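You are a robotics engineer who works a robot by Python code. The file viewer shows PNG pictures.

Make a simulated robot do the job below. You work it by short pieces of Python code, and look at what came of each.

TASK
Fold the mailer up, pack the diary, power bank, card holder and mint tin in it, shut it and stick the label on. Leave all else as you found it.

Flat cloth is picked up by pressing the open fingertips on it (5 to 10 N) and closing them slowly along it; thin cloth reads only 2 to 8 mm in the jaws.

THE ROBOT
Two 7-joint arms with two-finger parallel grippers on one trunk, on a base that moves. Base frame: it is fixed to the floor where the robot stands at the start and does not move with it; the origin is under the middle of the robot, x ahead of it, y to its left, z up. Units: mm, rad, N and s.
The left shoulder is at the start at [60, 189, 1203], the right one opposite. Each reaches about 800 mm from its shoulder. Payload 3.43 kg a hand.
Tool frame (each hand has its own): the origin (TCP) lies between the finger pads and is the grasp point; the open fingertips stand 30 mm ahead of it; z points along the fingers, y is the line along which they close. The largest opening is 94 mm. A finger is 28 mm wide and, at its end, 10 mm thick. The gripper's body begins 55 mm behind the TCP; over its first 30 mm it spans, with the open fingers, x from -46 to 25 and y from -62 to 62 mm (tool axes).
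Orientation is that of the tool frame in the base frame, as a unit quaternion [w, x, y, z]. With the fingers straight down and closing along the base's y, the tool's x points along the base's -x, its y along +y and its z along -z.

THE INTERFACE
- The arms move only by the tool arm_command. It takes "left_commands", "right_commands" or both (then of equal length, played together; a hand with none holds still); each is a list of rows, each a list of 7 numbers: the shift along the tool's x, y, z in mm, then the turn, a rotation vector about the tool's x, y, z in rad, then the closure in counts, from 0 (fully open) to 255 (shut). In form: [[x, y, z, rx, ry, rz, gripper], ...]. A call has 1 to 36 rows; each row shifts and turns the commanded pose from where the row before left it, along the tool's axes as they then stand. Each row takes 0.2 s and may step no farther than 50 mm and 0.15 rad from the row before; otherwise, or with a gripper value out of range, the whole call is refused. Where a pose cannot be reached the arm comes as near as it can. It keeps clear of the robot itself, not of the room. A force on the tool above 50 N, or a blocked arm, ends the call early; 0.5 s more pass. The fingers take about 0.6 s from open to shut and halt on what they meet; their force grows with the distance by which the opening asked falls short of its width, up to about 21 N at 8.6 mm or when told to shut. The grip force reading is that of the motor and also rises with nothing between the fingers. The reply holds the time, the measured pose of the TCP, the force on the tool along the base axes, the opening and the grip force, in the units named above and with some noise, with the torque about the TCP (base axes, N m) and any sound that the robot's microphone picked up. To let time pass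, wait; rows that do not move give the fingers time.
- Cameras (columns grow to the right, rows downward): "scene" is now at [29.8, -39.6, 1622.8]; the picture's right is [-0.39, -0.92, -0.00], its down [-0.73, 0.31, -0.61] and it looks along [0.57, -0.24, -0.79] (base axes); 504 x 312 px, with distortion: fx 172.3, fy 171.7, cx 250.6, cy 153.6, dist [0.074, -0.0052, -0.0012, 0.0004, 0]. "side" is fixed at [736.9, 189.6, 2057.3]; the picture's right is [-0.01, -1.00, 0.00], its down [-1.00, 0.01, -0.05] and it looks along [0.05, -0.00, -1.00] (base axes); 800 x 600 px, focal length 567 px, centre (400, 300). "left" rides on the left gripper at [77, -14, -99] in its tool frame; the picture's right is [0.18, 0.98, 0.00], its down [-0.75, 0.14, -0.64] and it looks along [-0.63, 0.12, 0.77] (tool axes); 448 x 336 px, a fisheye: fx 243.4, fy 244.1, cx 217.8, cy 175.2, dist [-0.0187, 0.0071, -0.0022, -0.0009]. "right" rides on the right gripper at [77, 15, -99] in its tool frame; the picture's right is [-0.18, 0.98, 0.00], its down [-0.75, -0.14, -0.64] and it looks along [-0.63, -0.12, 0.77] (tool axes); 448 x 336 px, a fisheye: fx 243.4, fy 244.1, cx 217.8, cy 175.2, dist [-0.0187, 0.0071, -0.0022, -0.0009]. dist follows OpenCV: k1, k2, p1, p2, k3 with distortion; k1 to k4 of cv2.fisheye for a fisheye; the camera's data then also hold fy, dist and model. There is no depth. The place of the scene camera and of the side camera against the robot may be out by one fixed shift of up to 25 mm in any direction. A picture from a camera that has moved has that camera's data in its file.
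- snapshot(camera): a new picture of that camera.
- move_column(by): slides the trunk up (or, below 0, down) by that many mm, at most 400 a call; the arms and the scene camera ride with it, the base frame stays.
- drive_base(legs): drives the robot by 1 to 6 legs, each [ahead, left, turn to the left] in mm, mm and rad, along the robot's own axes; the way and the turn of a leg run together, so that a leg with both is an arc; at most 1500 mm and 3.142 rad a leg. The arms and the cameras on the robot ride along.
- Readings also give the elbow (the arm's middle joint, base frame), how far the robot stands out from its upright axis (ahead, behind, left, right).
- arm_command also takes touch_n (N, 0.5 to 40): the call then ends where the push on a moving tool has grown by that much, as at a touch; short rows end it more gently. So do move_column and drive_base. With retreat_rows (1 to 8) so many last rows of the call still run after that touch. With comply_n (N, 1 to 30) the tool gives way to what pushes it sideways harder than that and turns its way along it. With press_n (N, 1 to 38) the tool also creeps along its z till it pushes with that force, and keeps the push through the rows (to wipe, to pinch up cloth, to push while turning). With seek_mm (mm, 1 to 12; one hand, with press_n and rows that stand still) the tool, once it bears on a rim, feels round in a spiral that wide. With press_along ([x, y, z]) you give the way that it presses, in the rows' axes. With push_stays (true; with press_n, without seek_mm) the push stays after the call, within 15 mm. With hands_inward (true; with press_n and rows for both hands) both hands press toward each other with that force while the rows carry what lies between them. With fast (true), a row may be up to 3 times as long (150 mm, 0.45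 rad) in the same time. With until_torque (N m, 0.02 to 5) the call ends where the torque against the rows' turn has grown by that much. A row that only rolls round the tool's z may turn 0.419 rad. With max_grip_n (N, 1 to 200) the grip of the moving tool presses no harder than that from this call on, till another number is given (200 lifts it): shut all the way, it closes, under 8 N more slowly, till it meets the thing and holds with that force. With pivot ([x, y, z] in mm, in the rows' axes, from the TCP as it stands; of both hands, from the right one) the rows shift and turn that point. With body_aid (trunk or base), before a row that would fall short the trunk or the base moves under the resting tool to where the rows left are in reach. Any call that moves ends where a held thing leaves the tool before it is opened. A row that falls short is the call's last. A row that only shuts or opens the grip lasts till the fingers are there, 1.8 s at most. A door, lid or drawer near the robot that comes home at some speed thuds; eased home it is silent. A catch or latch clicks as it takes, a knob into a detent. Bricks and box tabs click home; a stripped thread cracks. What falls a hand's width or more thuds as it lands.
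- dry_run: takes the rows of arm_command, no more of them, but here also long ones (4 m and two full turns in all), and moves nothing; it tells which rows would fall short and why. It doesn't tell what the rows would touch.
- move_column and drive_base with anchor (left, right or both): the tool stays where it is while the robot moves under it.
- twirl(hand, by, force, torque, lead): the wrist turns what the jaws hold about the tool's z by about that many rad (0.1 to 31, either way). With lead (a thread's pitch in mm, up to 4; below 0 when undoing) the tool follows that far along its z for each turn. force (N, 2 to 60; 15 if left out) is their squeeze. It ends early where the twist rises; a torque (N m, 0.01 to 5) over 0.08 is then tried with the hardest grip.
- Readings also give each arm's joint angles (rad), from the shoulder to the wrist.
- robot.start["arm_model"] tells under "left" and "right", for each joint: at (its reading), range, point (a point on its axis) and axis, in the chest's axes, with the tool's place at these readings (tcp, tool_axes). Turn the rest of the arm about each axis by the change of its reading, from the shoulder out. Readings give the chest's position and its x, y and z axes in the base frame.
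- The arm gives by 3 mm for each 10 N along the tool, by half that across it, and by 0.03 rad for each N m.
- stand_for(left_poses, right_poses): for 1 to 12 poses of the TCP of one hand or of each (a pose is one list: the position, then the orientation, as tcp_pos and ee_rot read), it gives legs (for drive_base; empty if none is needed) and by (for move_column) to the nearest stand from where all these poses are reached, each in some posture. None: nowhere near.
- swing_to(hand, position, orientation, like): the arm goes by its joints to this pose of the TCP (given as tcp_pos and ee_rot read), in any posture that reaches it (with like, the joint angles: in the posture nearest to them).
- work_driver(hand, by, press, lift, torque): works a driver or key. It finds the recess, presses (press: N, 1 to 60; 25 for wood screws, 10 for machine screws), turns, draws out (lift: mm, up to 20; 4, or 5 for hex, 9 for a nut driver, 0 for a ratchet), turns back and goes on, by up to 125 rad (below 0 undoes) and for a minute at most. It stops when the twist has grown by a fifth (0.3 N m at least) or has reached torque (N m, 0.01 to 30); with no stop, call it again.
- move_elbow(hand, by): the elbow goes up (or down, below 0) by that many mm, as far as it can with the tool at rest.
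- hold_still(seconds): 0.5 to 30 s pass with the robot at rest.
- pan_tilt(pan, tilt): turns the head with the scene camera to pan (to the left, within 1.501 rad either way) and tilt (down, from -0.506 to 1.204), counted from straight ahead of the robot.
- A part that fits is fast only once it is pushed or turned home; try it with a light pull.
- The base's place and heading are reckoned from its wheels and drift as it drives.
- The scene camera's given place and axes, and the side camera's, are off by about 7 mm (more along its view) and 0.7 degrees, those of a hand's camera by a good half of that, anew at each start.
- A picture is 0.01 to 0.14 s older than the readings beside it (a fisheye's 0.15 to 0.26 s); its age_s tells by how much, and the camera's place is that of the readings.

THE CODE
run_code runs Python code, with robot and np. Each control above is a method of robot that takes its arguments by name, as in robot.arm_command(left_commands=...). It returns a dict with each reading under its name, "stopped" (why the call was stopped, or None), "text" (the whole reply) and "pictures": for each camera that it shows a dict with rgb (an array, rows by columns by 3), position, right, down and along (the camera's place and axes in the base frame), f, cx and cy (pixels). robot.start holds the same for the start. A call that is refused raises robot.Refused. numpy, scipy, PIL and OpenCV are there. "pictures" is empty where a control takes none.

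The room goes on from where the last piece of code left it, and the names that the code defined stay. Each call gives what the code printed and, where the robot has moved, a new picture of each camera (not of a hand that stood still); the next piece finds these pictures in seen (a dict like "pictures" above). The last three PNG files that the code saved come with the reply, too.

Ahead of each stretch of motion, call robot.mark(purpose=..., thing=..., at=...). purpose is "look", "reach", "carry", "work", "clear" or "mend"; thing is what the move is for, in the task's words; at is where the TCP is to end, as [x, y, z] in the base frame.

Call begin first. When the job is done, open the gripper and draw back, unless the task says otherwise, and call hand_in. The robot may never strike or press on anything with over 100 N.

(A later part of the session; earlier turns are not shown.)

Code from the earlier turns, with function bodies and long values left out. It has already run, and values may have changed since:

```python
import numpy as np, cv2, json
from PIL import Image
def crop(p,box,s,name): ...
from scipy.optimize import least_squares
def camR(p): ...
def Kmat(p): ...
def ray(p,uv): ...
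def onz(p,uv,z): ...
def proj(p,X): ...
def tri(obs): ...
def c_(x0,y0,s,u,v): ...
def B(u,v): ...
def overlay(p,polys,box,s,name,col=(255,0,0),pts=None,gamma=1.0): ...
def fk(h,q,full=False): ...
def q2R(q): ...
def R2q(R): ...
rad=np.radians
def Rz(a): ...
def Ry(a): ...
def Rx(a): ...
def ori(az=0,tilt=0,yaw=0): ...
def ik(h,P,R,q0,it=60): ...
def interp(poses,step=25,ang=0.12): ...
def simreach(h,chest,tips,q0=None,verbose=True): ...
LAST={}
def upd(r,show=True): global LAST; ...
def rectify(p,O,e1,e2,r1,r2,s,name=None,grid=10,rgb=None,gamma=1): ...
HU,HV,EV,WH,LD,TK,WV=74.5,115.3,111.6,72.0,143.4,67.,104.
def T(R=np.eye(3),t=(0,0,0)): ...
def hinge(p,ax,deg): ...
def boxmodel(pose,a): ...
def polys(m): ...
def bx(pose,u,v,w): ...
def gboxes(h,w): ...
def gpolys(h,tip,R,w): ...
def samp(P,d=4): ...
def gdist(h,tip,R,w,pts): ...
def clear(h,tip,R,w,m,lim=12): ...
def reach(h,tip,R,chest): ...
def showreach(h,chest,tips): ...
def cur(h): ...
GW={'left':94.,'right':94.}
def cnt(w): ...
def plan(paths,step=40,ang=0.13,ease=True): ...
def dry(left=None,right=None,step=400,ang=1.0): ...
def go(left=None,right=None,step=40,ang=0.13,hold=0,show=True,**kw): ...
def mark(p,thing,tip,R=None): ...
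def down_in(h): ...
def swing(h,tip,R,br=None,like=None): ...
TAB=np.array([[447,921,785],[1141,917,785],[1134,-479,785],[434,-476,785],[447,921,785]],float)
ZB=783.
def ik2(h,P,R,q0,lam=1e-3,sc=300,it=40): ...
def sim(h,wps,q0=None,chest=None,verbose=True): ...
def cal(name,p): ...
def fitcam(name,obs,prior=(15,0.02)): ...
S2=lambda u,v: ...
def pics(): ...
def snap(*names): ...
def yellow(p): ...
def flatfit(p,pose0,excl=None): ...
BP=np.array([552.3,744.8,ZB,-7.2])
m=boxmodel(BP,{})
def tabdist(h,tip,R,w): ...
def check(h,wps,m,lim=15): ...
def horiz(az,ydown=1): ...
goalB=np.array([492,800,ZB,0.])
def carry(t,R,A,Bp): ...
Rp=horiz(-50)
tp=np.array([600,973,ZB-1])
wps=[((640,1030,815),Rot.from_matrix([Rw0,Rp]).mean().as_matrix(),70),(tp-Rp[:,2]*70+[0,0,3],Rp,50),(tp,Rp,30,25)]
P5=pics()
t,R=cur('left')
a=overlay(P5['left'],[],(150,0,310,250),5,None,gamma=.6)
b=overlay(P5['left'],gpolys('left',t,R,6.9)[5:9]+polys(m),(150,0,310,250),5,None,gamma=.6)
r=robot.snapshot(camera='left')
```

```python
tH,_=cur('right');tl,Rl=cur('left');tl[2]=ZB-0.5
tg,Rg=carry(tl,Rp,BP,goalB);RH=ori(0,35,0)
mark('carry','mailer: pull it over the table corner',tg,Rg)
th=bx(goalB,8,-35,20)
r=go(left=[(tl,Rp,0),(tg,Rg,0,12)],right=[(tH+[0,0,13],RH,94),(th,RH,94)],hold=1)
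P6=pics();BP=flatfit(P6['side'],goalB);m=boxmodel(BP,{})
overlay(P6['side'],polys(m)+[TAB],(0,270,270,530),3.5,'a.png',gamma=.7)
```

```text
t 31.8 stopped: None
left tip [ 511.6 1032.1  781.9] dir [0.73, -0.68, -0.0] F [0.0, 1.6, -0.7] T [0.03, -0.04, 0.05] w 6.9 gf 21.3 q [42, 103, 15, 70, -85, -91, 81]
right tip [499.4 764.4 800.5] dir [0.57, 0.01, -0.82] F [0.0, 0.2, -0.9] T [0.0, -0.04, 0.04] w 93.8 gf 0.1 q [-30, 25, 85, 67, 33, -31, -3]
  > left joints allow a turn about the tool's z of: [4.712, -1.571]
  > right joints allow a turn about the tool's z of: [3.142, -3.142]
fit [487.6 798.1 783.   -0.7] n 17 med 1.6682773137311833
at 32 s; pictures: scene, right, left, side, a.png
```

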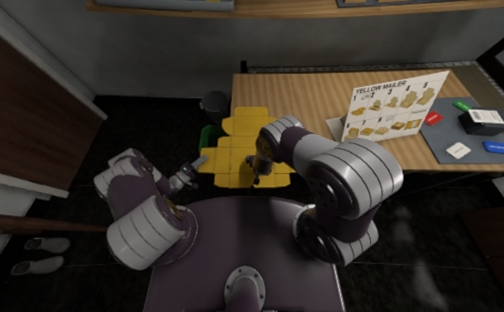

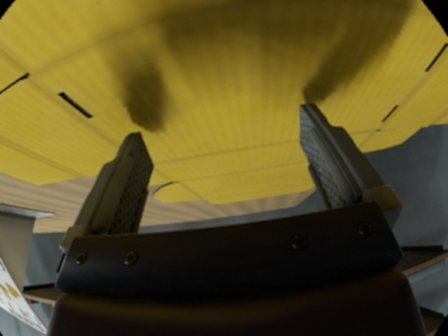

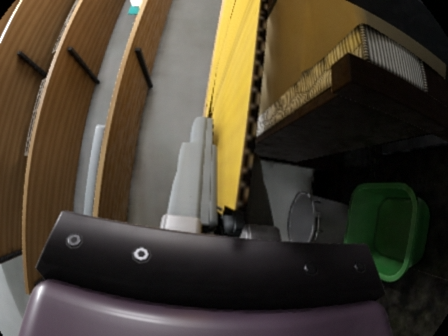

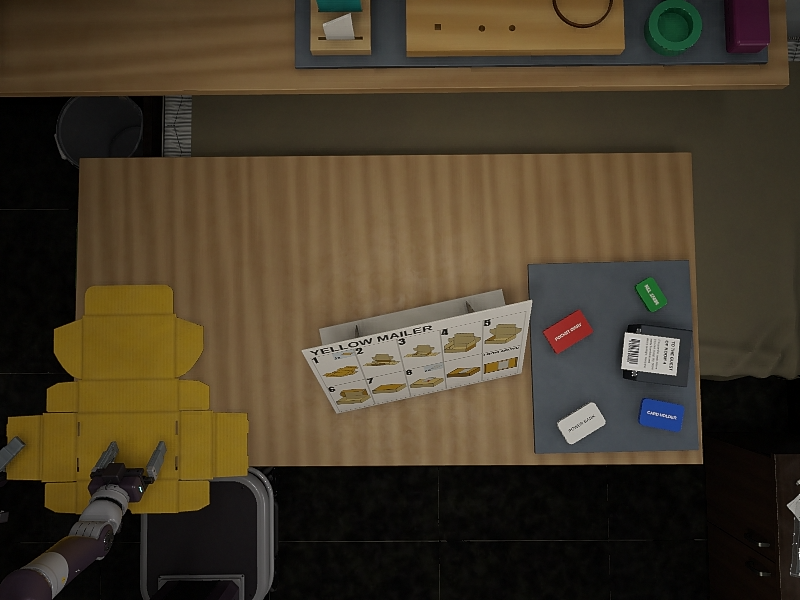

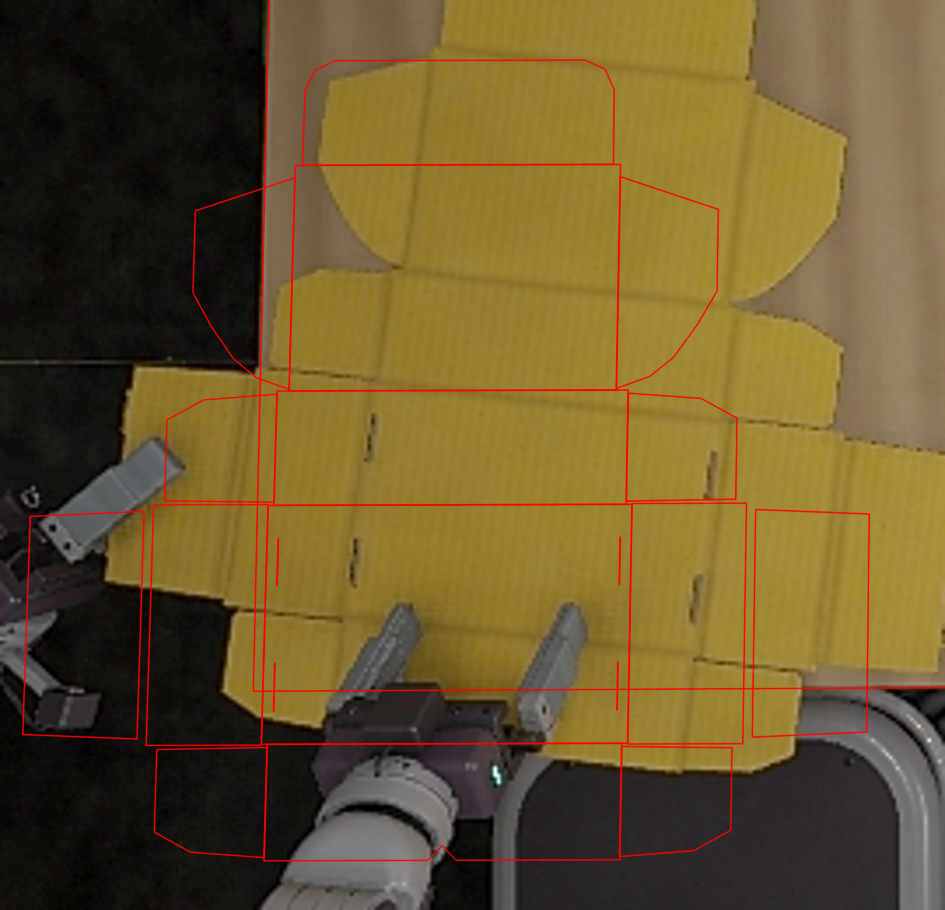

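```python
P6=pics();BP=flatfit(P6['side'],goalB);m=boxmodel(BP,{})
def press(h,n=15,rows=5,show=True,**kw):
    return upd(robot.arm_command(**{h+'_commands':[[0,0,0,0,0,0,cnt(GW[h])]]*rows},press_n=n,press_along=down_in(h),push_stays=True,**kw),show)
mark('work','mailer: hold the floor panel down',bx(BP,8,-35,8),RH)
r=go(right=[(bx(BP,8,-35,8.5),RH,94,5)],show=False);r=press('right',16)
def contact(h,R,w,p0,n,pts,lo=-30,hi=120):
    "slide the tip from p0+hi*n toward p0 until the gripper touches pts"
    d=hi
    for i in range(60):
        g,part,q=gdist(h,p0+d*n,R,w,pts)
        if g<0.2 or d<lo: break
        d-=max(g,0.2)
    return p0+d*n,part,q
def wingpose(th,az,tl,r,v):
    mm=boxmodel(BP,{'back':th});R=ori(az+BP[3],tl,BP[3])
    p0=bx(BP,HU+r*np.cos(rad(th)),v,r*np.sin(rad(th)));n=Rz(BP[3])@[np.sin(rad(th)),0,-np.cos(rad(th))]
    pts=samp(mm['wingL'],2);d=-15
    while gdist('left',p0+d*n,R,0,pts)[0]<1 or d<5: d+=.5
    t=p0+d*n;g=gdist('left',t,R,0,pts);loc=Rz(BP[3]).T@(g[2]-BP[:3])
    print(th,np.round(t),'d',d,g[1],'r %.0f v %.0f'%(np.hypot(loc[0]-HU,loc[2]),loc[1]),clear('left',t,R,0,mm,15),tabdist('left',t,R,0),'H:',clear('right',*cur('right'),94,{k:mm[k] for k in('lid','tuck','back','wingR')},30))
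    return (t,R,0)
WP=[wingpose(*a) for a in[(0,-52,52,172,143),(12,-55,54,172,138),(25,-60,56,172,132),(40,-66,58,168,126),(55,-73,58,162,122),(70,-80,56,152,120),(85,-87,54,142,120),(100,-90,52,138,120),(115,-90,50,138,120),(122,-90,50,138,120)]]
tl,Rl=cur('left')
pre=[(tl,Rl,30),(tl-Rl[:,2]*62+[0,0,0],Rl,30),((600,1085,830),ori(-48,70,0),10),((690,1020,790),ori(-52,55,0),0),(WP[0][0]+[-12,22,-8],WP[0][1],0)]
check('left',pre,m);sim('left',pre+WP)
```

```text
fit [489.8 797.3 783.    0.4] n 124 med 2.5189982441263696
t 33.8 stopped: None
left tip [ 511.6 1032.2  781.9] dir [0.73, -0.68, -0.0] F [1.1, 1.3, -0.1] T [0.02, -0.02, 0.06] w 6.9 gf 21.3 q [42, 104, 15, 70, -85, -91, 81]
right tip [497.1 761.6 792.5] dir [0.58, -0.0, -0.81] F [-2.2, -3.3, 14.4] T [0.01, -0.04, -0.01] w 93.8 gf 0.0 q [-30, 27, 85, 65, 33, -33, -3]
  > right joints allow a turn about the tool's z of: [3.142, -3.142]
0 [735. 942. 733.] d 50.0 fin- r 154 v 167 ['earbL/cam -4', 'wingL/fin- 1', 'outL/cam 14', 'inL/cam 13'] table/tip- 19 H: []
12 [743. 937. 766.] d 53.5 fin- r 164 v 167 ['earbL/cam 10', 'wingL/fin- 1'] table/tip- 6 H: []
25 [744. 931. 803.] d 58.0 fin- r 152 v 167 ['wingL/fin- 2'] table/tip+ 16 H: []
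40 [730. 925. 846.] d 59.0 fin- r 167 v 167 ['wingL/fin- 1'] table/tip+ 53 H: []
55 [700. 921. 885.] d 53.5 fin- r 180 v 167 ['wingL/fin- 2'] table/tip+ 92 H: []
70 [653. 918. 912.] d 40.0 fin- r 187 v 165 ['wingL/fin- 1'] table/tip+ 121 H: []
85 [598. 918. 922.] d 22.5 fin- r 188 v 161 ['lid/tip- 12', 'wingL/fin- 1'] table/tip+ 133 H: []
100 [556. 918. 922.] d 16.5 tip+ r 133 v 126 ['lid/tip- 11', 'wingL/tip+ 1'] table/tip+ 133 H: []
115 [521. 918. 915.] d 17.0 tip+ r 137 v 127 ['lid/tip- 12', 'wingL/tip+ 1'] table/tip+ 127 H: ['lid/body 27', 'wingR/body 29']
122 [505. 917. 909.] d 17.0 tip+ r 139 v 126 ['lid/tip- 13', 'wingL/tip+ 1'] table/tip+ 120 H: ['lid/body 11', 'tuck/wrist 20', 'wingR/body 13']
  clear: [(-1.0, 'inL/cam', [714, 980, 744]), (42.0, 'table/tip-', [723, 964, 725])]
   [512, 1032, 782] [42, 104, 15, 69, -85, -90, 81] miss 0 margin 25 minj6 90
   [466, 1074, 782] [55, 104, 15, 69, -98, -89, 82] miss 0 margin 25 minj6 89
   [600, 1085, 830] [37, 83, 13, 74, -89, -69, 59] miss 0 margin 27 minj6 69
   [690, 1020, 790] [20, 91, 3, 61, -91, -51, 83] miss 0 margin 29 minj6 51
   [723, 964, 725] [12, 112, -6, 38, -97, -45, 100] miss 0 margin 20 minj6 45
   [735, 942, 733] [9, 112, -7, 37, -97, -44, 104] miss 0 margin 19 minj6 44
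   [743, 937, 766] [9, 107, -7, 40, -98, -47, 106] miss 0 margin 19 minj6 45
   [744, 931, 803] [10, 103, -8, 43, -101, -52, 111] miss 0 margin 18 minj6 48
   [730, 925, 846] [11, 95, -7, 52, -103, -58, 113] miss 0 margin 19 minj6 53
   [700, 921, 885] [11, 86, -5, 62, -106, -61, 116] miss 0 margin 20 minj6 58
   [653, 918, 912] [12, 76, -3, 75, -111, -62, 117] miss 0 margin 21 minj6 62
   [598, 918, 922] [12, 68, 0, 86, -115, -62, 117] miss 0 margin 23 minj6 62
   [556, 918, 922] [12, 63, 2, 95, -115, -58, 113] miss 0 margin 26 minj6 58
   [521, 918, 915] [13, 59, 6, 102, -112, -54, 106] miss 0 margin 29 minj6 54
   [505, 917, 909] [13, 58, 7, 105, -111, -53, 102] miss 0 margin 32 minj6 53
at 34 s; pictures: scene, right, side
```

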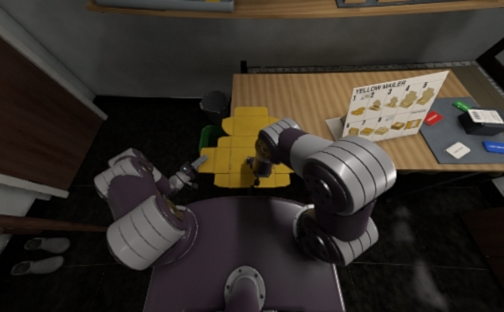

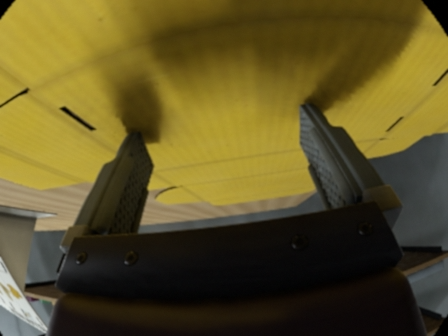

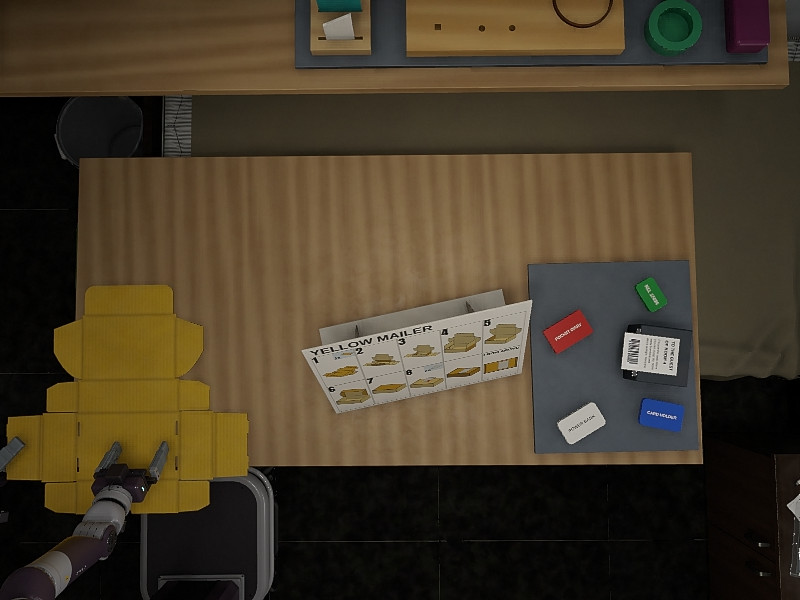

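```python
BP=np.array([490.,797.5,ZB,0.2]);m=boxmodel(BP,{})
def wingpose(th,az,tl,r,v,yaw=None):
    mm=boxmodel(BP,{'back':th});R=ori(az+BP[3],tl,(az if yaw is None else yaw)+BP[3])
    p0=bx(BP,HU+r*np.cos(rad(th)),v,r*np.sin(rad(th)));n=Rz(BP[3])@[np.sin(rad(th)),0,-np.cos(rad(th))]
    pts=samp(mm['wingL'],2);d=5
    while gdist('left',p0+d*n,R,0,pts)[0]<1: d+=.5
    t=p0+d*n;g=gdist('left',t,R,0,pts);loc=Rz(BP[3]).T@(g[2]-BP[:3])
    print(th,np.round(t),'d',d,g[1],'r %.0f v %.0f'%(np.hypot(loc[0]-HU,loc[2]),loc[1]),clear('left',t,R,0,mm,15),tabdist('left',t,R,0))
    return (t,R,0)
WP=[wingpose(*a) for a in[(0,-52,55,170,143,-40),(12,-55,57,170,140,-43),(25,-60,59,168,133,-48),(40,-66,60,162,127,-54),(55,-73,60,152,123,-60),(70,-80,60,142,120,-68),(85,-87,58,135,120,-75),(100,-90,56,135,120,-80),(115,-90,54,135,120,-80),(122,-90,54,135,120,-80)]]
pre=[(tl,Rl,30),(tl-Rl[:,2]*62+[0,0,0],Rl,30),((590,1090,850),ori(-48,70,10),10),((700,1030,810),ori(-52,55,-35),0),(WP[0][0]+[-12,25,-8],WP[0][1],0)]
check('left',pre,m);sim('left',pre+WP)
rows,_=plan({'left':pre+WP[:2]},45,.14);print(len(rows['left']),robot.dry_run(left_commands=rows['left'])['text'])
```

```text
0 [734. 941. 734.] d 49.5 fin- r 136 v 167 ['earbL/body2 11', 'wingL/fin- 1'] table/tip- 13
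12 [742. 938. 766.] d 54.0 fin- r 146 v 167 ['wingL/fin- 1'] table/tip- 7
25 [741. 931. 801.] d 58.5 fin- r 158 v 167 ['wingL/fin- 2'] table/tip- 14
40 [725. 925. 843.] d 57.5 fin- r 168 v 167 ['wingL/fin- 2'] table/tip+ 51
55 [692. 921. 879.] d 50.0 fin- r 177 v 167 ['wingL/fin- 2'] table/tip+ 85
70 [647. 918. 904.] d 37.0 fin- r 180 v 167 ['wingL/fin- 2'] table/tip+ 109
85 [599. 918. 915.] d 23.0 fin- r 150 v 167 ['wingL/fin- 1'] table/tip+ 121
100 [558. 918. 919.] d 17.5 fin- r 143 v 147 ['lid/tip- 14', 'wingL/fin- 2'] table/tip+ 125
115 [522. 918. 912.] d 16.5 tip- r 131 v 127 ['wingL/tip- 1'] table/tip+ 119
122 [507. 918. 906.] d 17.0 tip- r 133 v 127 ['wingL/tip- 2'] table/tip+ 113
  clear: [(7.0, 'inL/tip+', [491, 1078, 796]), (38.0, 'table/tip-', [722, 966, 726])]
   [512, 1032, 782] [42, 104, 15, 69, -85, -90, 81] miss 0 margin 25 minj6 90
   [466, 1074, 782] [55, 104, 15, 69, -98, -89, 82] miss 0 margin 25 minj6 89
   [590, 1090, 850] [39, 79, 13, 80, -90, -70, 67] miss 0 margin 27 minj6 70
   [700, 1030, 810] [21, 88, 5, 59, -94, -52, 52] miss 0 margin 31 minj6 52
   [722, 966, 726] [13, 113, -4, 34, -95, -48, 59] miss 0 margin 22 minj6 48
   [734, 941, 734] [10, 113, -5, 33, -94, -46, 61] miss 0 margin 21 minj6 46
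   [742, 938, 766] [10, 109, -5, 36, -96, -50, 62] miss 0 margin 21 minj6 47
   [741, 931, 801] [11, 104, -5, 39, -99, -55, 61] miss 0 margin 21 minj6 51
   [725, 925, 843] [11, 94, -2, 49, -101, -59, 57] miss 0 margin 22 minj6 56
   [692, 921, 879] [12, 84, 1, 60, -105, -63, 53] miss 0 margin 25 minj6 60
   [647, 918, 904] [13, 76, 4, 70, -109, -66, 46] miss 0 margin 27 minj6 64
   [599, 918, 915] [13, 69, 6, 79, -114, -66, 40] miss 0 margin 30 minj6 66
   [558, 918, 919] [14, 62, 10, 87, -115, -63, 33] miss 0 margin 33 minj6 63
   [522, 918, 912] [14, 58, 13, 95, -113, -58, 26] miss 0 margin 37 minj6 58
   [507, 918, 906] [15, 57, 15, 97, -112, -57, 22] miss 0 margin 40 minj6 57
19 every row is in reach
at 34 s; pictures: scene, side
```

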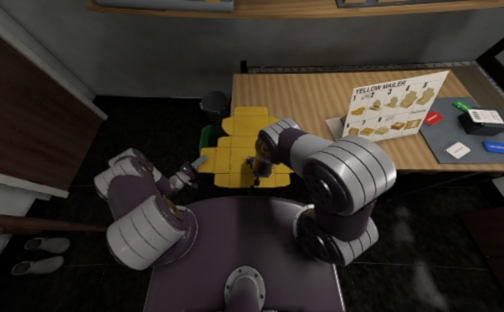

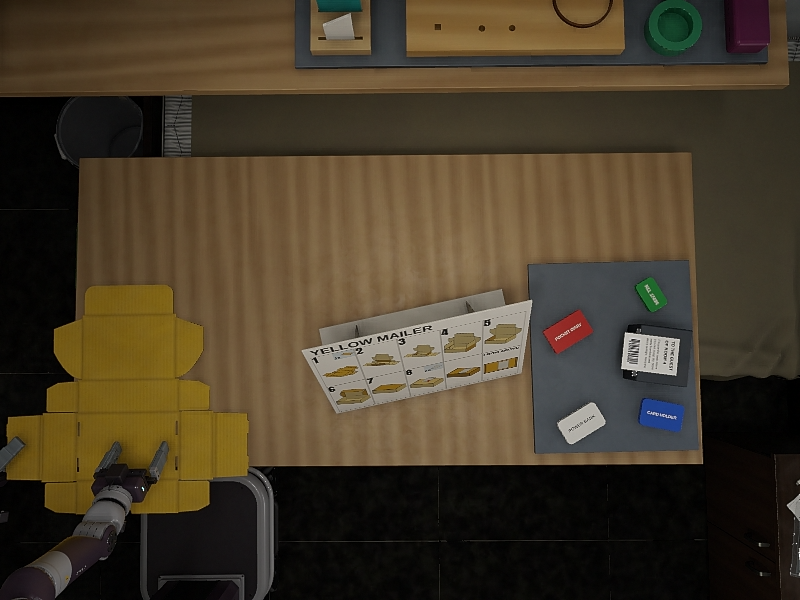

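```python
WP[0]=wingpose(0,-52,55,176,146,-40);WP[1]=wingpose(12,-55,57,174,145,-43);WP[2]=wingpose(25,-60,59,170,136,-48)
pre=[(tl,Rl,30),(tl-Rl[:,2]*70+[0,0,0],Rl,30),((590,1095,850),ori(-48,70,10),10),((700,1030,810),ori(-52,55,-35),0),(WP[0][0]+[-12,25,-8],WP[0][1],0)]
mark('reach','mailer lid wing',WP[0][0],WP[0][1])
r=go(left=pre+[WP[0]+(15,)],show=False)
mark('work','mailer: raise the back wall',WP[-2][0],WP[-2][1])
r=go(left=WP[1:4],step=11,hold=3)
def view(a,cams=('side','scene','left','right'),name='a.png',P=None,extra=[]):
    P=P or snap(*cams);mm=polys(boxmodel(BP,a))+extra;ims=[]
    for c in cams:
        p=P[c]
        if c in('side','scene'):
            ctr=proj(p,bx(BP,30,0,70))[0];hw=(130,115) if c=='side' else (65,57.5);s=3.2 if c=='side' else 6.4
            x0,y0=int(ctr[0]-hw[0]),int(ctr[1]-hw[1]);ims.append(overlay(p,mm,(x0,y0,x0+int(2*hw[0]),y0+int(2*hw[1])),s,None,gamma=.65))
        else: ims.append(overlay(p,mm,(0,0,448,290),832/448+1e-4,None,gamma=.8))
    rows=[]
    for i in range(0,len(ims),2):
        pr=ims[i:i+2];hh=max(x.shape[0] for x in pr);pr=[np.pad(x,((0,hh-x.shape[0]),(0,832-x.shape[1]),(0,0))) for x in pr]
        if len(pr)==1 and len(ims)>1: pr.append(np.zeros_like(pr[0]))
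        rows.append(np.hstack(pr))
    Image.fromarray(np.vstack(rows)).save(name);return P
PP=view({'back':40})
```

```text
0 [740. 944. 736.] d 47.0 fin- r 144 v 167 ['wingL/fin- 2'] table/tip- 14
12 [744. 943. 771.] d 49.0 fin- r 154 v 167 ['wingL/fin- 1'] table/tip- 12
25 [741. 934. 805.] d 55.0 fin- r 160 v 167 ['wingL/fin- 1'] table/tip- 19
t 41.9 stopped: None
left tip [725.5 925.6 841.9] dir [0.36, -0.79, -0.5] F [-0.8, 2.2, -2.4] T [0.02, -0.03, -0.02] w 0.0 gf 16.8 q [11, 92, 1, 49, -100, -59, 56]
right tip [497.6 761.6 792.4] dir [0.58, -0.0, -0.81] F [-1.0, -1.9, 17.2] T [0.02, -0.09, -0.18] w 93.8 gf 0.1 q [-31, 27, 85, 65, 34, -33, -3]
  > left joints allow a turn about the tool's z of: [4.189, -1.92]
at 42 s; pictures: scene, left, side, a.png
```

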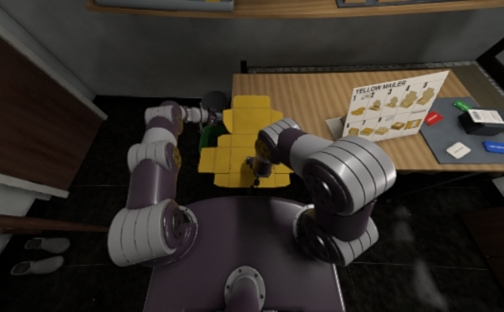

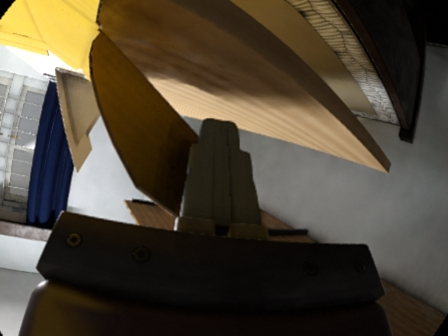

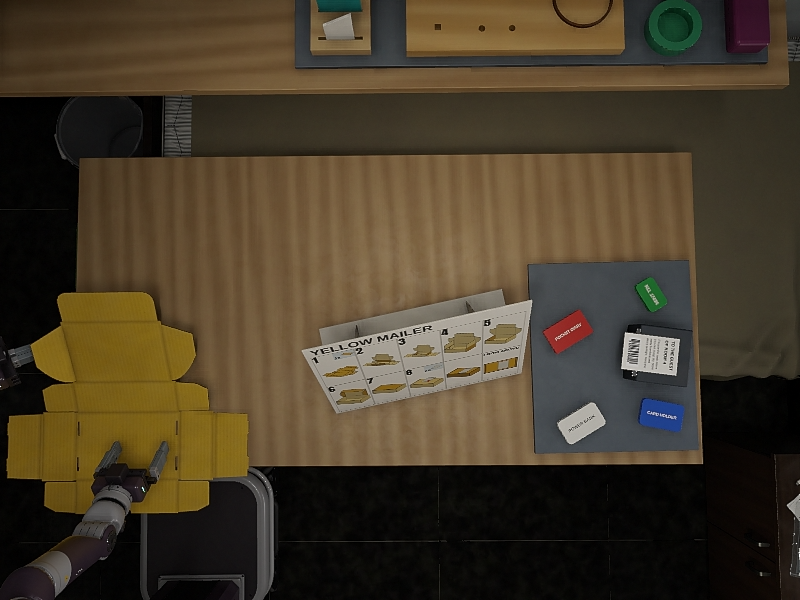

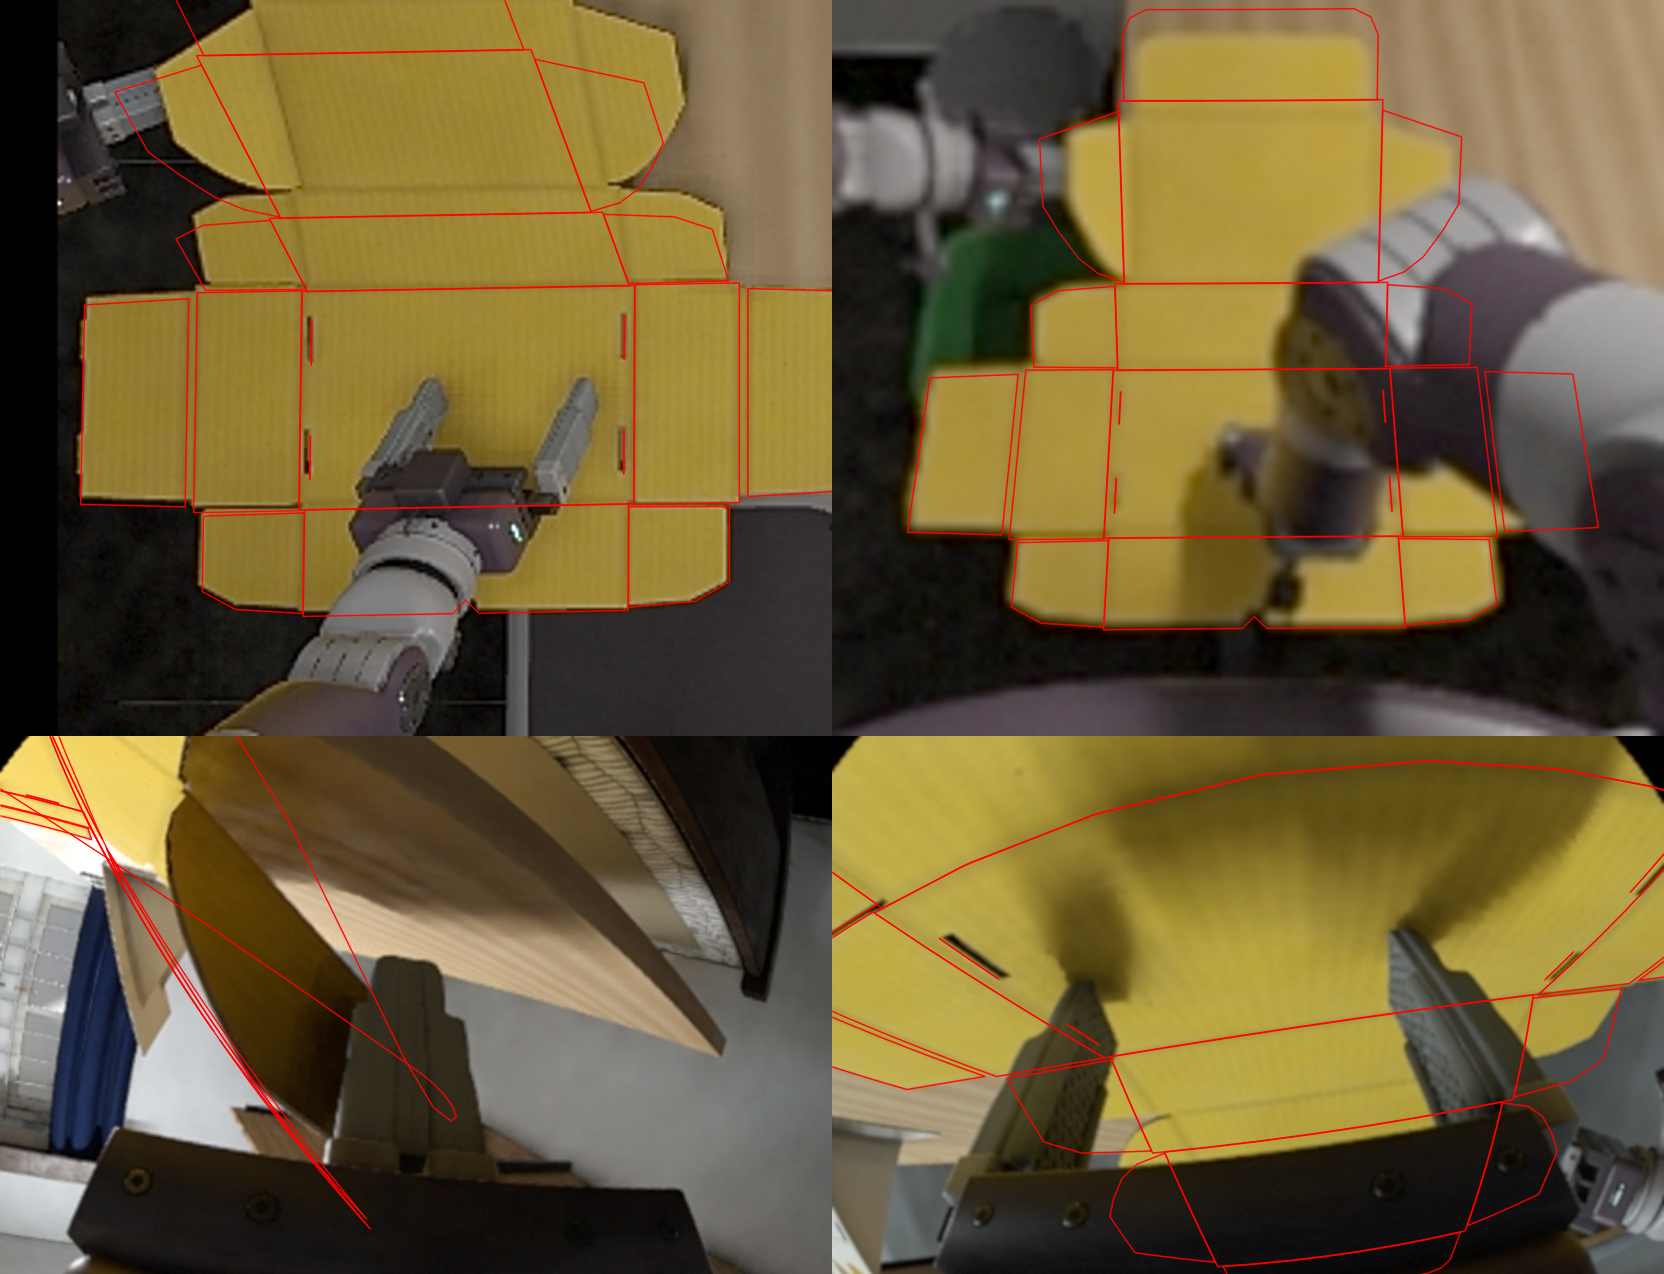

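```python
VIEW=[]
def view(a,cams=('side','scene','left','right'),name='a.png',P=None,extra=[],draw=True,only=None):
    P=P or snap(*cams);mm=boxmodel(BP,a);mm=[np.r_[v,v[:1]] for k,v in mm.items() if only is None or k.startswith(only)]+extra if draw else [];ims=[];VIEW.clear()
    for c in cams:
        p=P[c]
        if c in('side','scene'):
            ctr=proj(p,bx(BP,50,0,60))[0];hw=(140,110) if c=='side' else (70,55);s=2.8 if c=='side' else 5.6
            x0,y0=int(ctr[0]-hw[0]),int(ctr[1]-hw[1]);box=(x0,y0,x0+int(2*hw[0]),y0+int(2*hw[1]));g=.65
        else: box=(0,0,448,280);s=1.75;g=.8
        ims.append(overlay(p,mm,box,s+1e-6,None,gamma=g));VIEW.append([p,box[0],box[1],s])
    rows=[];oy=0
    for i in range(0,len(ims),2):
        pr=ims[i:i+2];hh=max(x.shape[0] for x in pr);pr=[np.pad(x,((0,hh-x.shape[0]),(0,784-x.shape[1]),(0,0))) for x in pr]
        for j in range(len(pr)): VIEW[i+j]+=[784*j,oy,hh]
        if len(pr)==1 and len(ims)>1: pr.append(np.zeros_like(pr[0]))
        rows.append(np.hstack(pr));oy+=hh
    Image.fromarray(np.vstack(rows)).save(name);return P
def vpix(u,v):
    for p,x0,y0,s,ox,oy,hh in VIEW:
        if ox<=u<ox+784 and oy<=v<oy+hh: return p,np.array(c_(x0,y0,s,u-ox,v-oy))
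def fitang(pts,a0,free,pose=False):
    global BP
    obs=[(n,i)+vpix(u,v) for n,i,u,v in pts];B0=np.array(BP,float)
    def un(x):
        a=dict(a0);a.update(dict(zip(free,x)));b=B0.copy()
        if pose: b[[0,1,3]]=x[len(free):]
        return a,b
    def f(x):
        a,b=un(x);mm=boxmodel(b,a)
        return np.r_[np.concatenate([(proj(p,mm[n][i])[0]-uv)*np.linalg.norm(mm[n][i]-p['position'])/p['f']/(2 if p.get('model')=='radial' else 1) for n,i,p,uv in obs]),0.01*(x[:len(free)]-[a0.get(k,0) for k in free])]
    s=least_squares(f,np.r_[[a0.get(k,0) for k in free],B0[[0,1,3]] if pose else []],loss='soft_l1',f_scale=2)
    a,BP=un(s.x);print({k:round(float(a[k]),1) for k in free},'pose',BP,'res',np.round(np.linalg.norm(s.fun[:2*len(obs)].reshape(-1,2),axis=1),1));return a
_=view({},P=PP,draw=False)
```

```text
at 42 s; pictures: a.png
```

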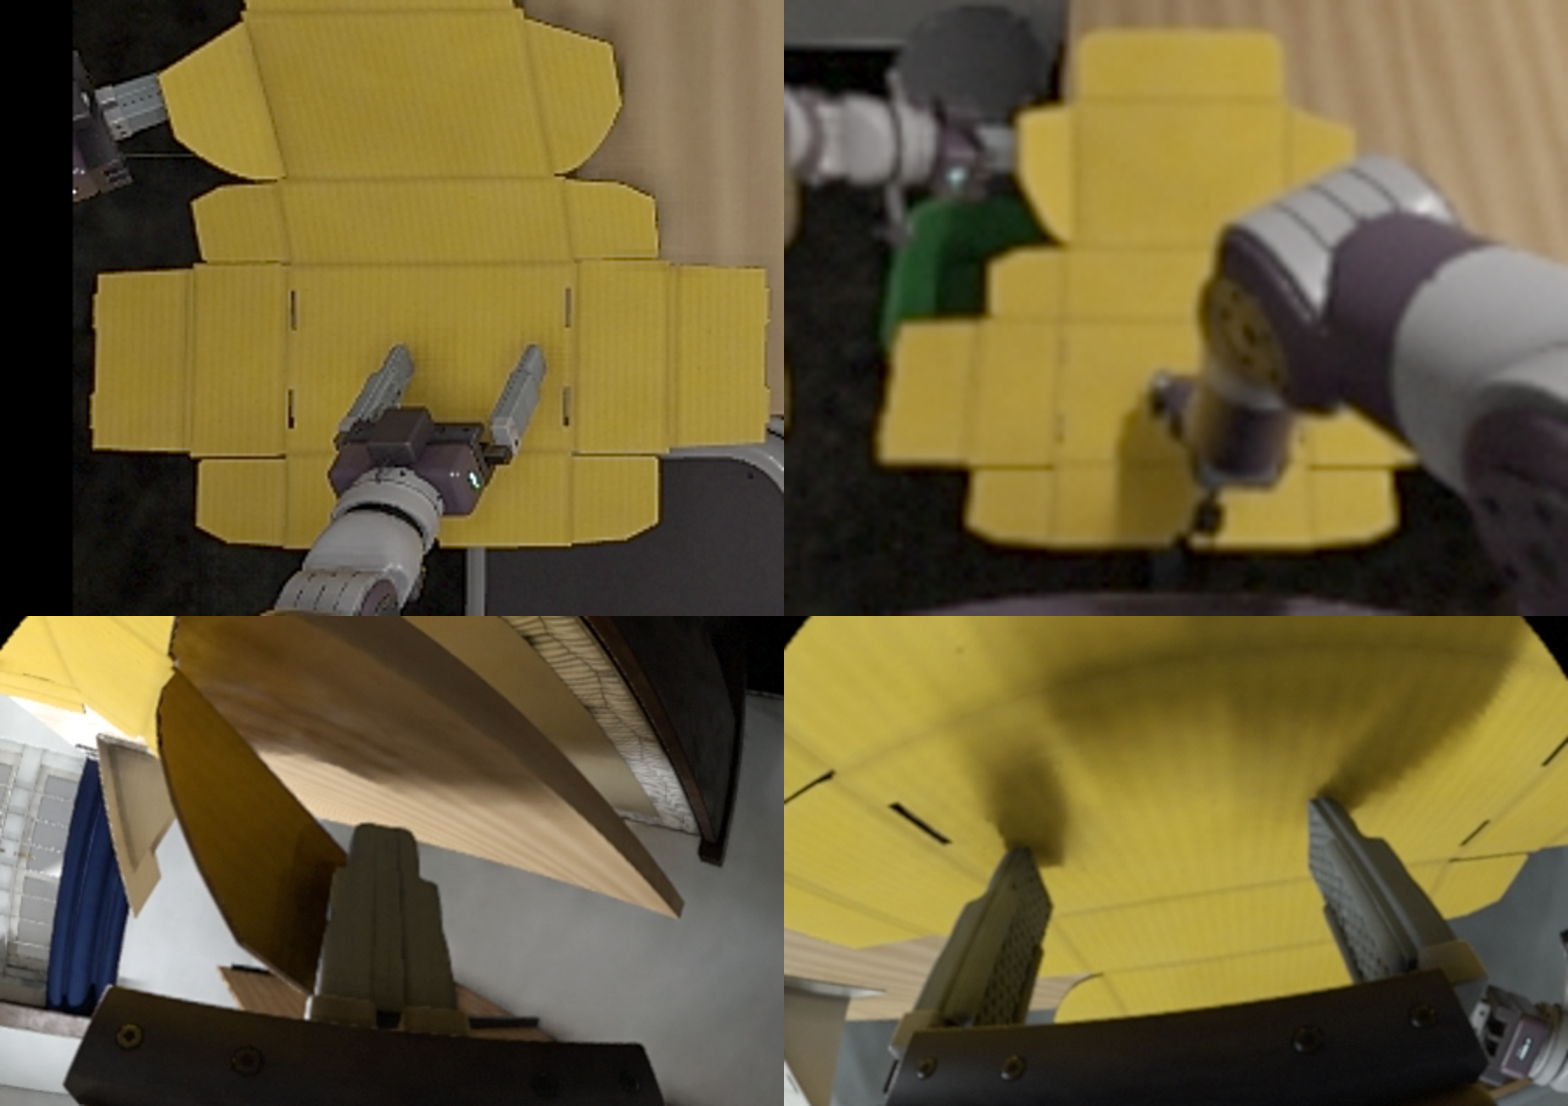

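```python
A=fitang([('lid',0,556,174),('lid',1,283,179),('lid',2,243,11),('lid',3,524,7),('wingL',5,158,75),('wingL',4,171,127),('wingR',5,612,42),('wingR',4,623,100),('earbL',2,192,203),('earbR',2,656,198),
('inL',1,92,448),('inL',2,98,273),('inR',2,767,268),('inR',1,765,443),('earfL',2,196,524),('earfR',2,660,522),
('wingL',4,240,944),('wingL',5,309,993),('lid',1,175,670),('lid',2,1075,97),('lid',3,1287,97),('wingL',5,1022,112),('lid',0,1100,975)],{'back':15,'lid':10,'wingL':30},['back','lid','wingL','wingR'],pose=True)
_=view(A,P=PP)
```

```text
{'back': 19.0, 'lid': 6.1, 'wingL': 47.2, 'wingR': -3.0} pose [493.4 797.8 783.   -0.4] res [ 3.6  2.8  0.4  2.   1.  10.3  1.5  2.2  1.9  1.9  0.9  1.4  0.8  1.8  1.2  2.   3.  16.9  1.1  1.7  1.   1.4  0.4]
at 42 s; pictures: a.png
```

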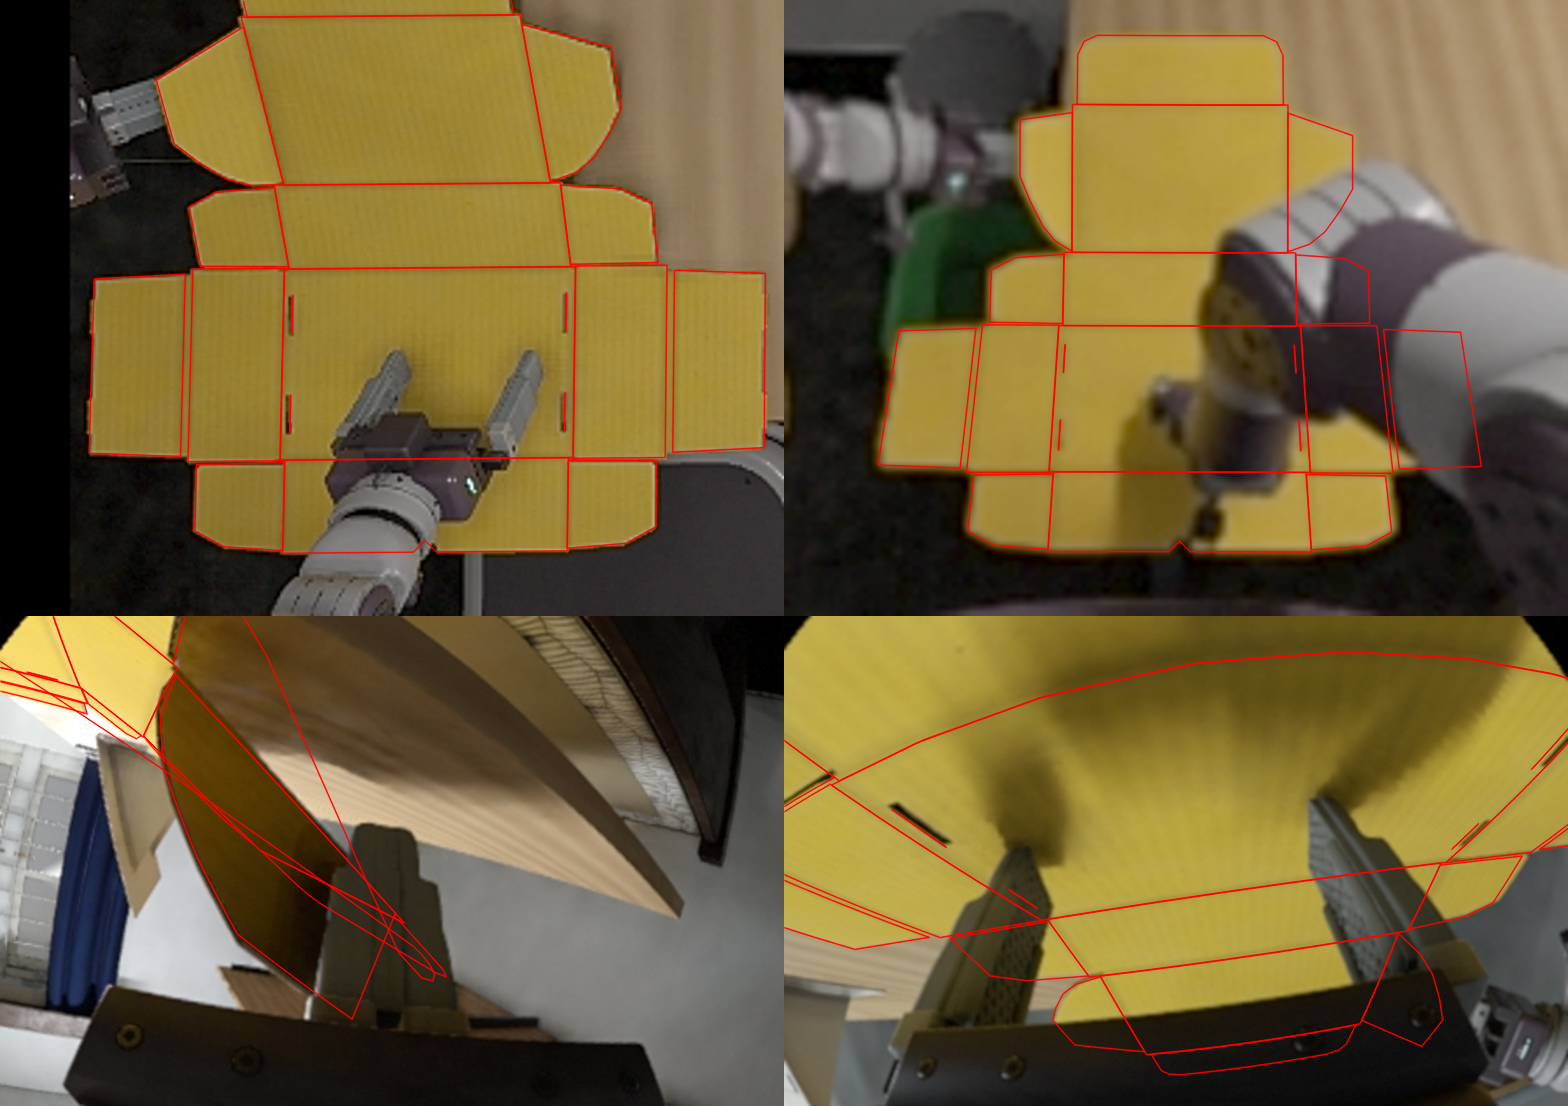

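```python
def lidpose(th,ld,az,tl,r,v,yaw):
    mm=boxmodel(BP,{'back':th,'lid':ld});R=ori(az+BP[3],tl,yaw+BP[3]);tt=th+ld
    p0=bx(BP,HU+WH*np.cos(rad(th))+(r-WH)*np.cos(rad(tt)),v,WH*np.sin(rad(th))+(r-WH)*np.sin(rad(tt)));n=Rz(BP[3])@[np.sin(rad(tt)),0,-np.cos(rad(tt))]
    pts=samp(mm['lid'],2);d=5
    while gdist('left',p0+d*n,R,0,pts)[0]<1: d+=.5
    t=p0+d*n;wa=0
    for wa in range(90,-1,-3):
        g=gdist('left',t,R,0,samp(boxmodel(BP,{'back':th,'lid':ld,'wingL':wa})['wingL'],3))
        if g[0]<0: break
    ws=np.linalg.norm(t-235*R[:,2]-np.array(LAST['chest position'])-[58.6,190.4,0])
    print(th,np.round(t),'d',d,'wing forced to',wa,g[1],[c for c in clear('left',t,R,0,mm,12) if not c.startswith(('wingL','lid'))],tabdist('left',t,R,0),'wrist dist %.0f'%ws)
    return (t,R,0)
LP=[lidpose(*a) for a in[(19,4,-66,72,145,108,-30),(30,4,-70,72,140,104,-25),(45,4,-76,72,135,100,-20),(60,4,-82,68,130,98,-20),(75,4,-86,64,128,97,-20),(90,4,-88,60,128,97,-25),(100,4,-88,58,128,97,-30),(108,4,-88,56,128,97,-35)]]
sim('left',LP)
```

```text
19 [710. 904. 820.] d 16.0 wing forced to 33 fin- [] table/tip+ 23 wrist dist 579
30 [695. 901. 845.] d 14.0 wing forced to 36 fin- [] table/tip+ 48 wrist dist 566
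45 [674. 897. 870.] d 17.5 wing forced to 33 fin- [] table/tip+ 74 wrist dist 556
60 [648. 895. 889.] d 20.0 wing forced to 33 body [] table/tip+ 93 wrist dist 538
75 [617. 894. 904.] d 19.5 wing forced to 33 body [] table/tip+ 109 wrist dist 511
90 [583. 894. 912.] d 18.0 wing forced to 15 body [] table/tip+ 118 wrist dist 477
100 [559. 894. 912.] d 17.5 wing forced to 3 body [] table/tip+ 118 wrist dist 453
108 [541. 895. 910.] d 17.0 wing forced to 0 body [] table/tip+ 115 wrist dist 434
   [710, 904, 820] [11, 106, -2, 39, -92, -68, 75] miss 0 margin 24 minj6 60
   [695, 901, 845] [12, 98, 0, 48, -94, -71, 81] miss 0 margin 24 minj6 69
   [674, 897, 870] [12, 93, 0, 54, -99, -74, 91] miss 0 margin 26 minj6 71
   [648, 895, 889] [12, 85, 1, 62, -105, -73, 95] miss 0 margin 27 minj6 73
   [617, 894, 904] [11, 77, 4, 72, -109, -70, 95] miss 0 margin 28 minj6 70
   [583, 894, 912] [11, 68, 7, 82, -111, -66, 87] miss 0 margin 31 minj6 66
   [559, 894, 912] [11, 64, 10, 88, -110, -63, 78] miss 0 margin 34 minj6 63
   [541, 895, 910] [11, 61, 12, 92, -109, -60, 70] miss 0 margin 37 minj6 60
at 42 s; pictures: none, as the robot has not moved
```

```python
LP=[lidpose(*a) for a in[(21,4,-66,72,143,106,-30),(30,4,-70,73,140,100,-25),(45,4,-76,73,135,96,-20),(60,4,-82,70,130,94,-20),(75,4,-86,66,128,93,-20),(90,4,-88,62,128,92,-25),(100,4,-88,60,128,92,-30),(108,4,-88,58,128,92,-35)]]
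r=go(left=LP[:5],step=11,ang=0.08,hold=3)
PP=view({'back':75,'lid':4,'wingL':40})
```

```text
21 [707. 903. 824.] d 16.5 wing forced to 36 fin- [] table/tip+ 27 wrist dist 575
30 [696. 897. 844.] d 16.0 wing forced to 36 fin- [] table/tip+ 47 wrist dist 569
45 [675. 893. 869.] d 19.0 wing forced to 36 fin- [] table/tip+ 73 wrist dist 558
60 [649. 891. 888.] d 21.0 wing forced to 36 body [] table/tip+ 93 wrist dist 542
75 [618. 890. 904.] d 20.5 wing forced to 39 body [] table/tip+ 109 wrist dist 515
90 [582. 889. 912.] d 18.0 wing forced to 18 body [] table/tip+ 118 wrist dist 480
100 [559. 889. 912.] d 17.5 wing forced to 6 body [] table/tip+ 118 wrist dist 455
108 [541. 890. 910.] d 17.0 wing forced to 0 body [] table/tip+ 115 wrist dist 436
t 46.7 stopped: None
left tip [617.6 891.5 904.5] dir [0.06, -0.91, -0.41] F [2.1, 7.8, -3.3] T [0.15, -0.12, -0.07] w 0.0 gf 16.4 q [12, 77, 5, 71, -109, -72, 94]
right tip [497.8 760.7 792.9] dir [0.58, -0.01, -0.81] F [3.5, -6.9, 14.8] T [-0.03, -0.19, -0.24] w 93.8 gf 0.1 q [-30, 27, 85, 65, 34, -33, -3]
  > left joints allow a turn about the tool's z of: [4.712, -1.222]
at 47 s; pictures: scene, left, side, a.png
```

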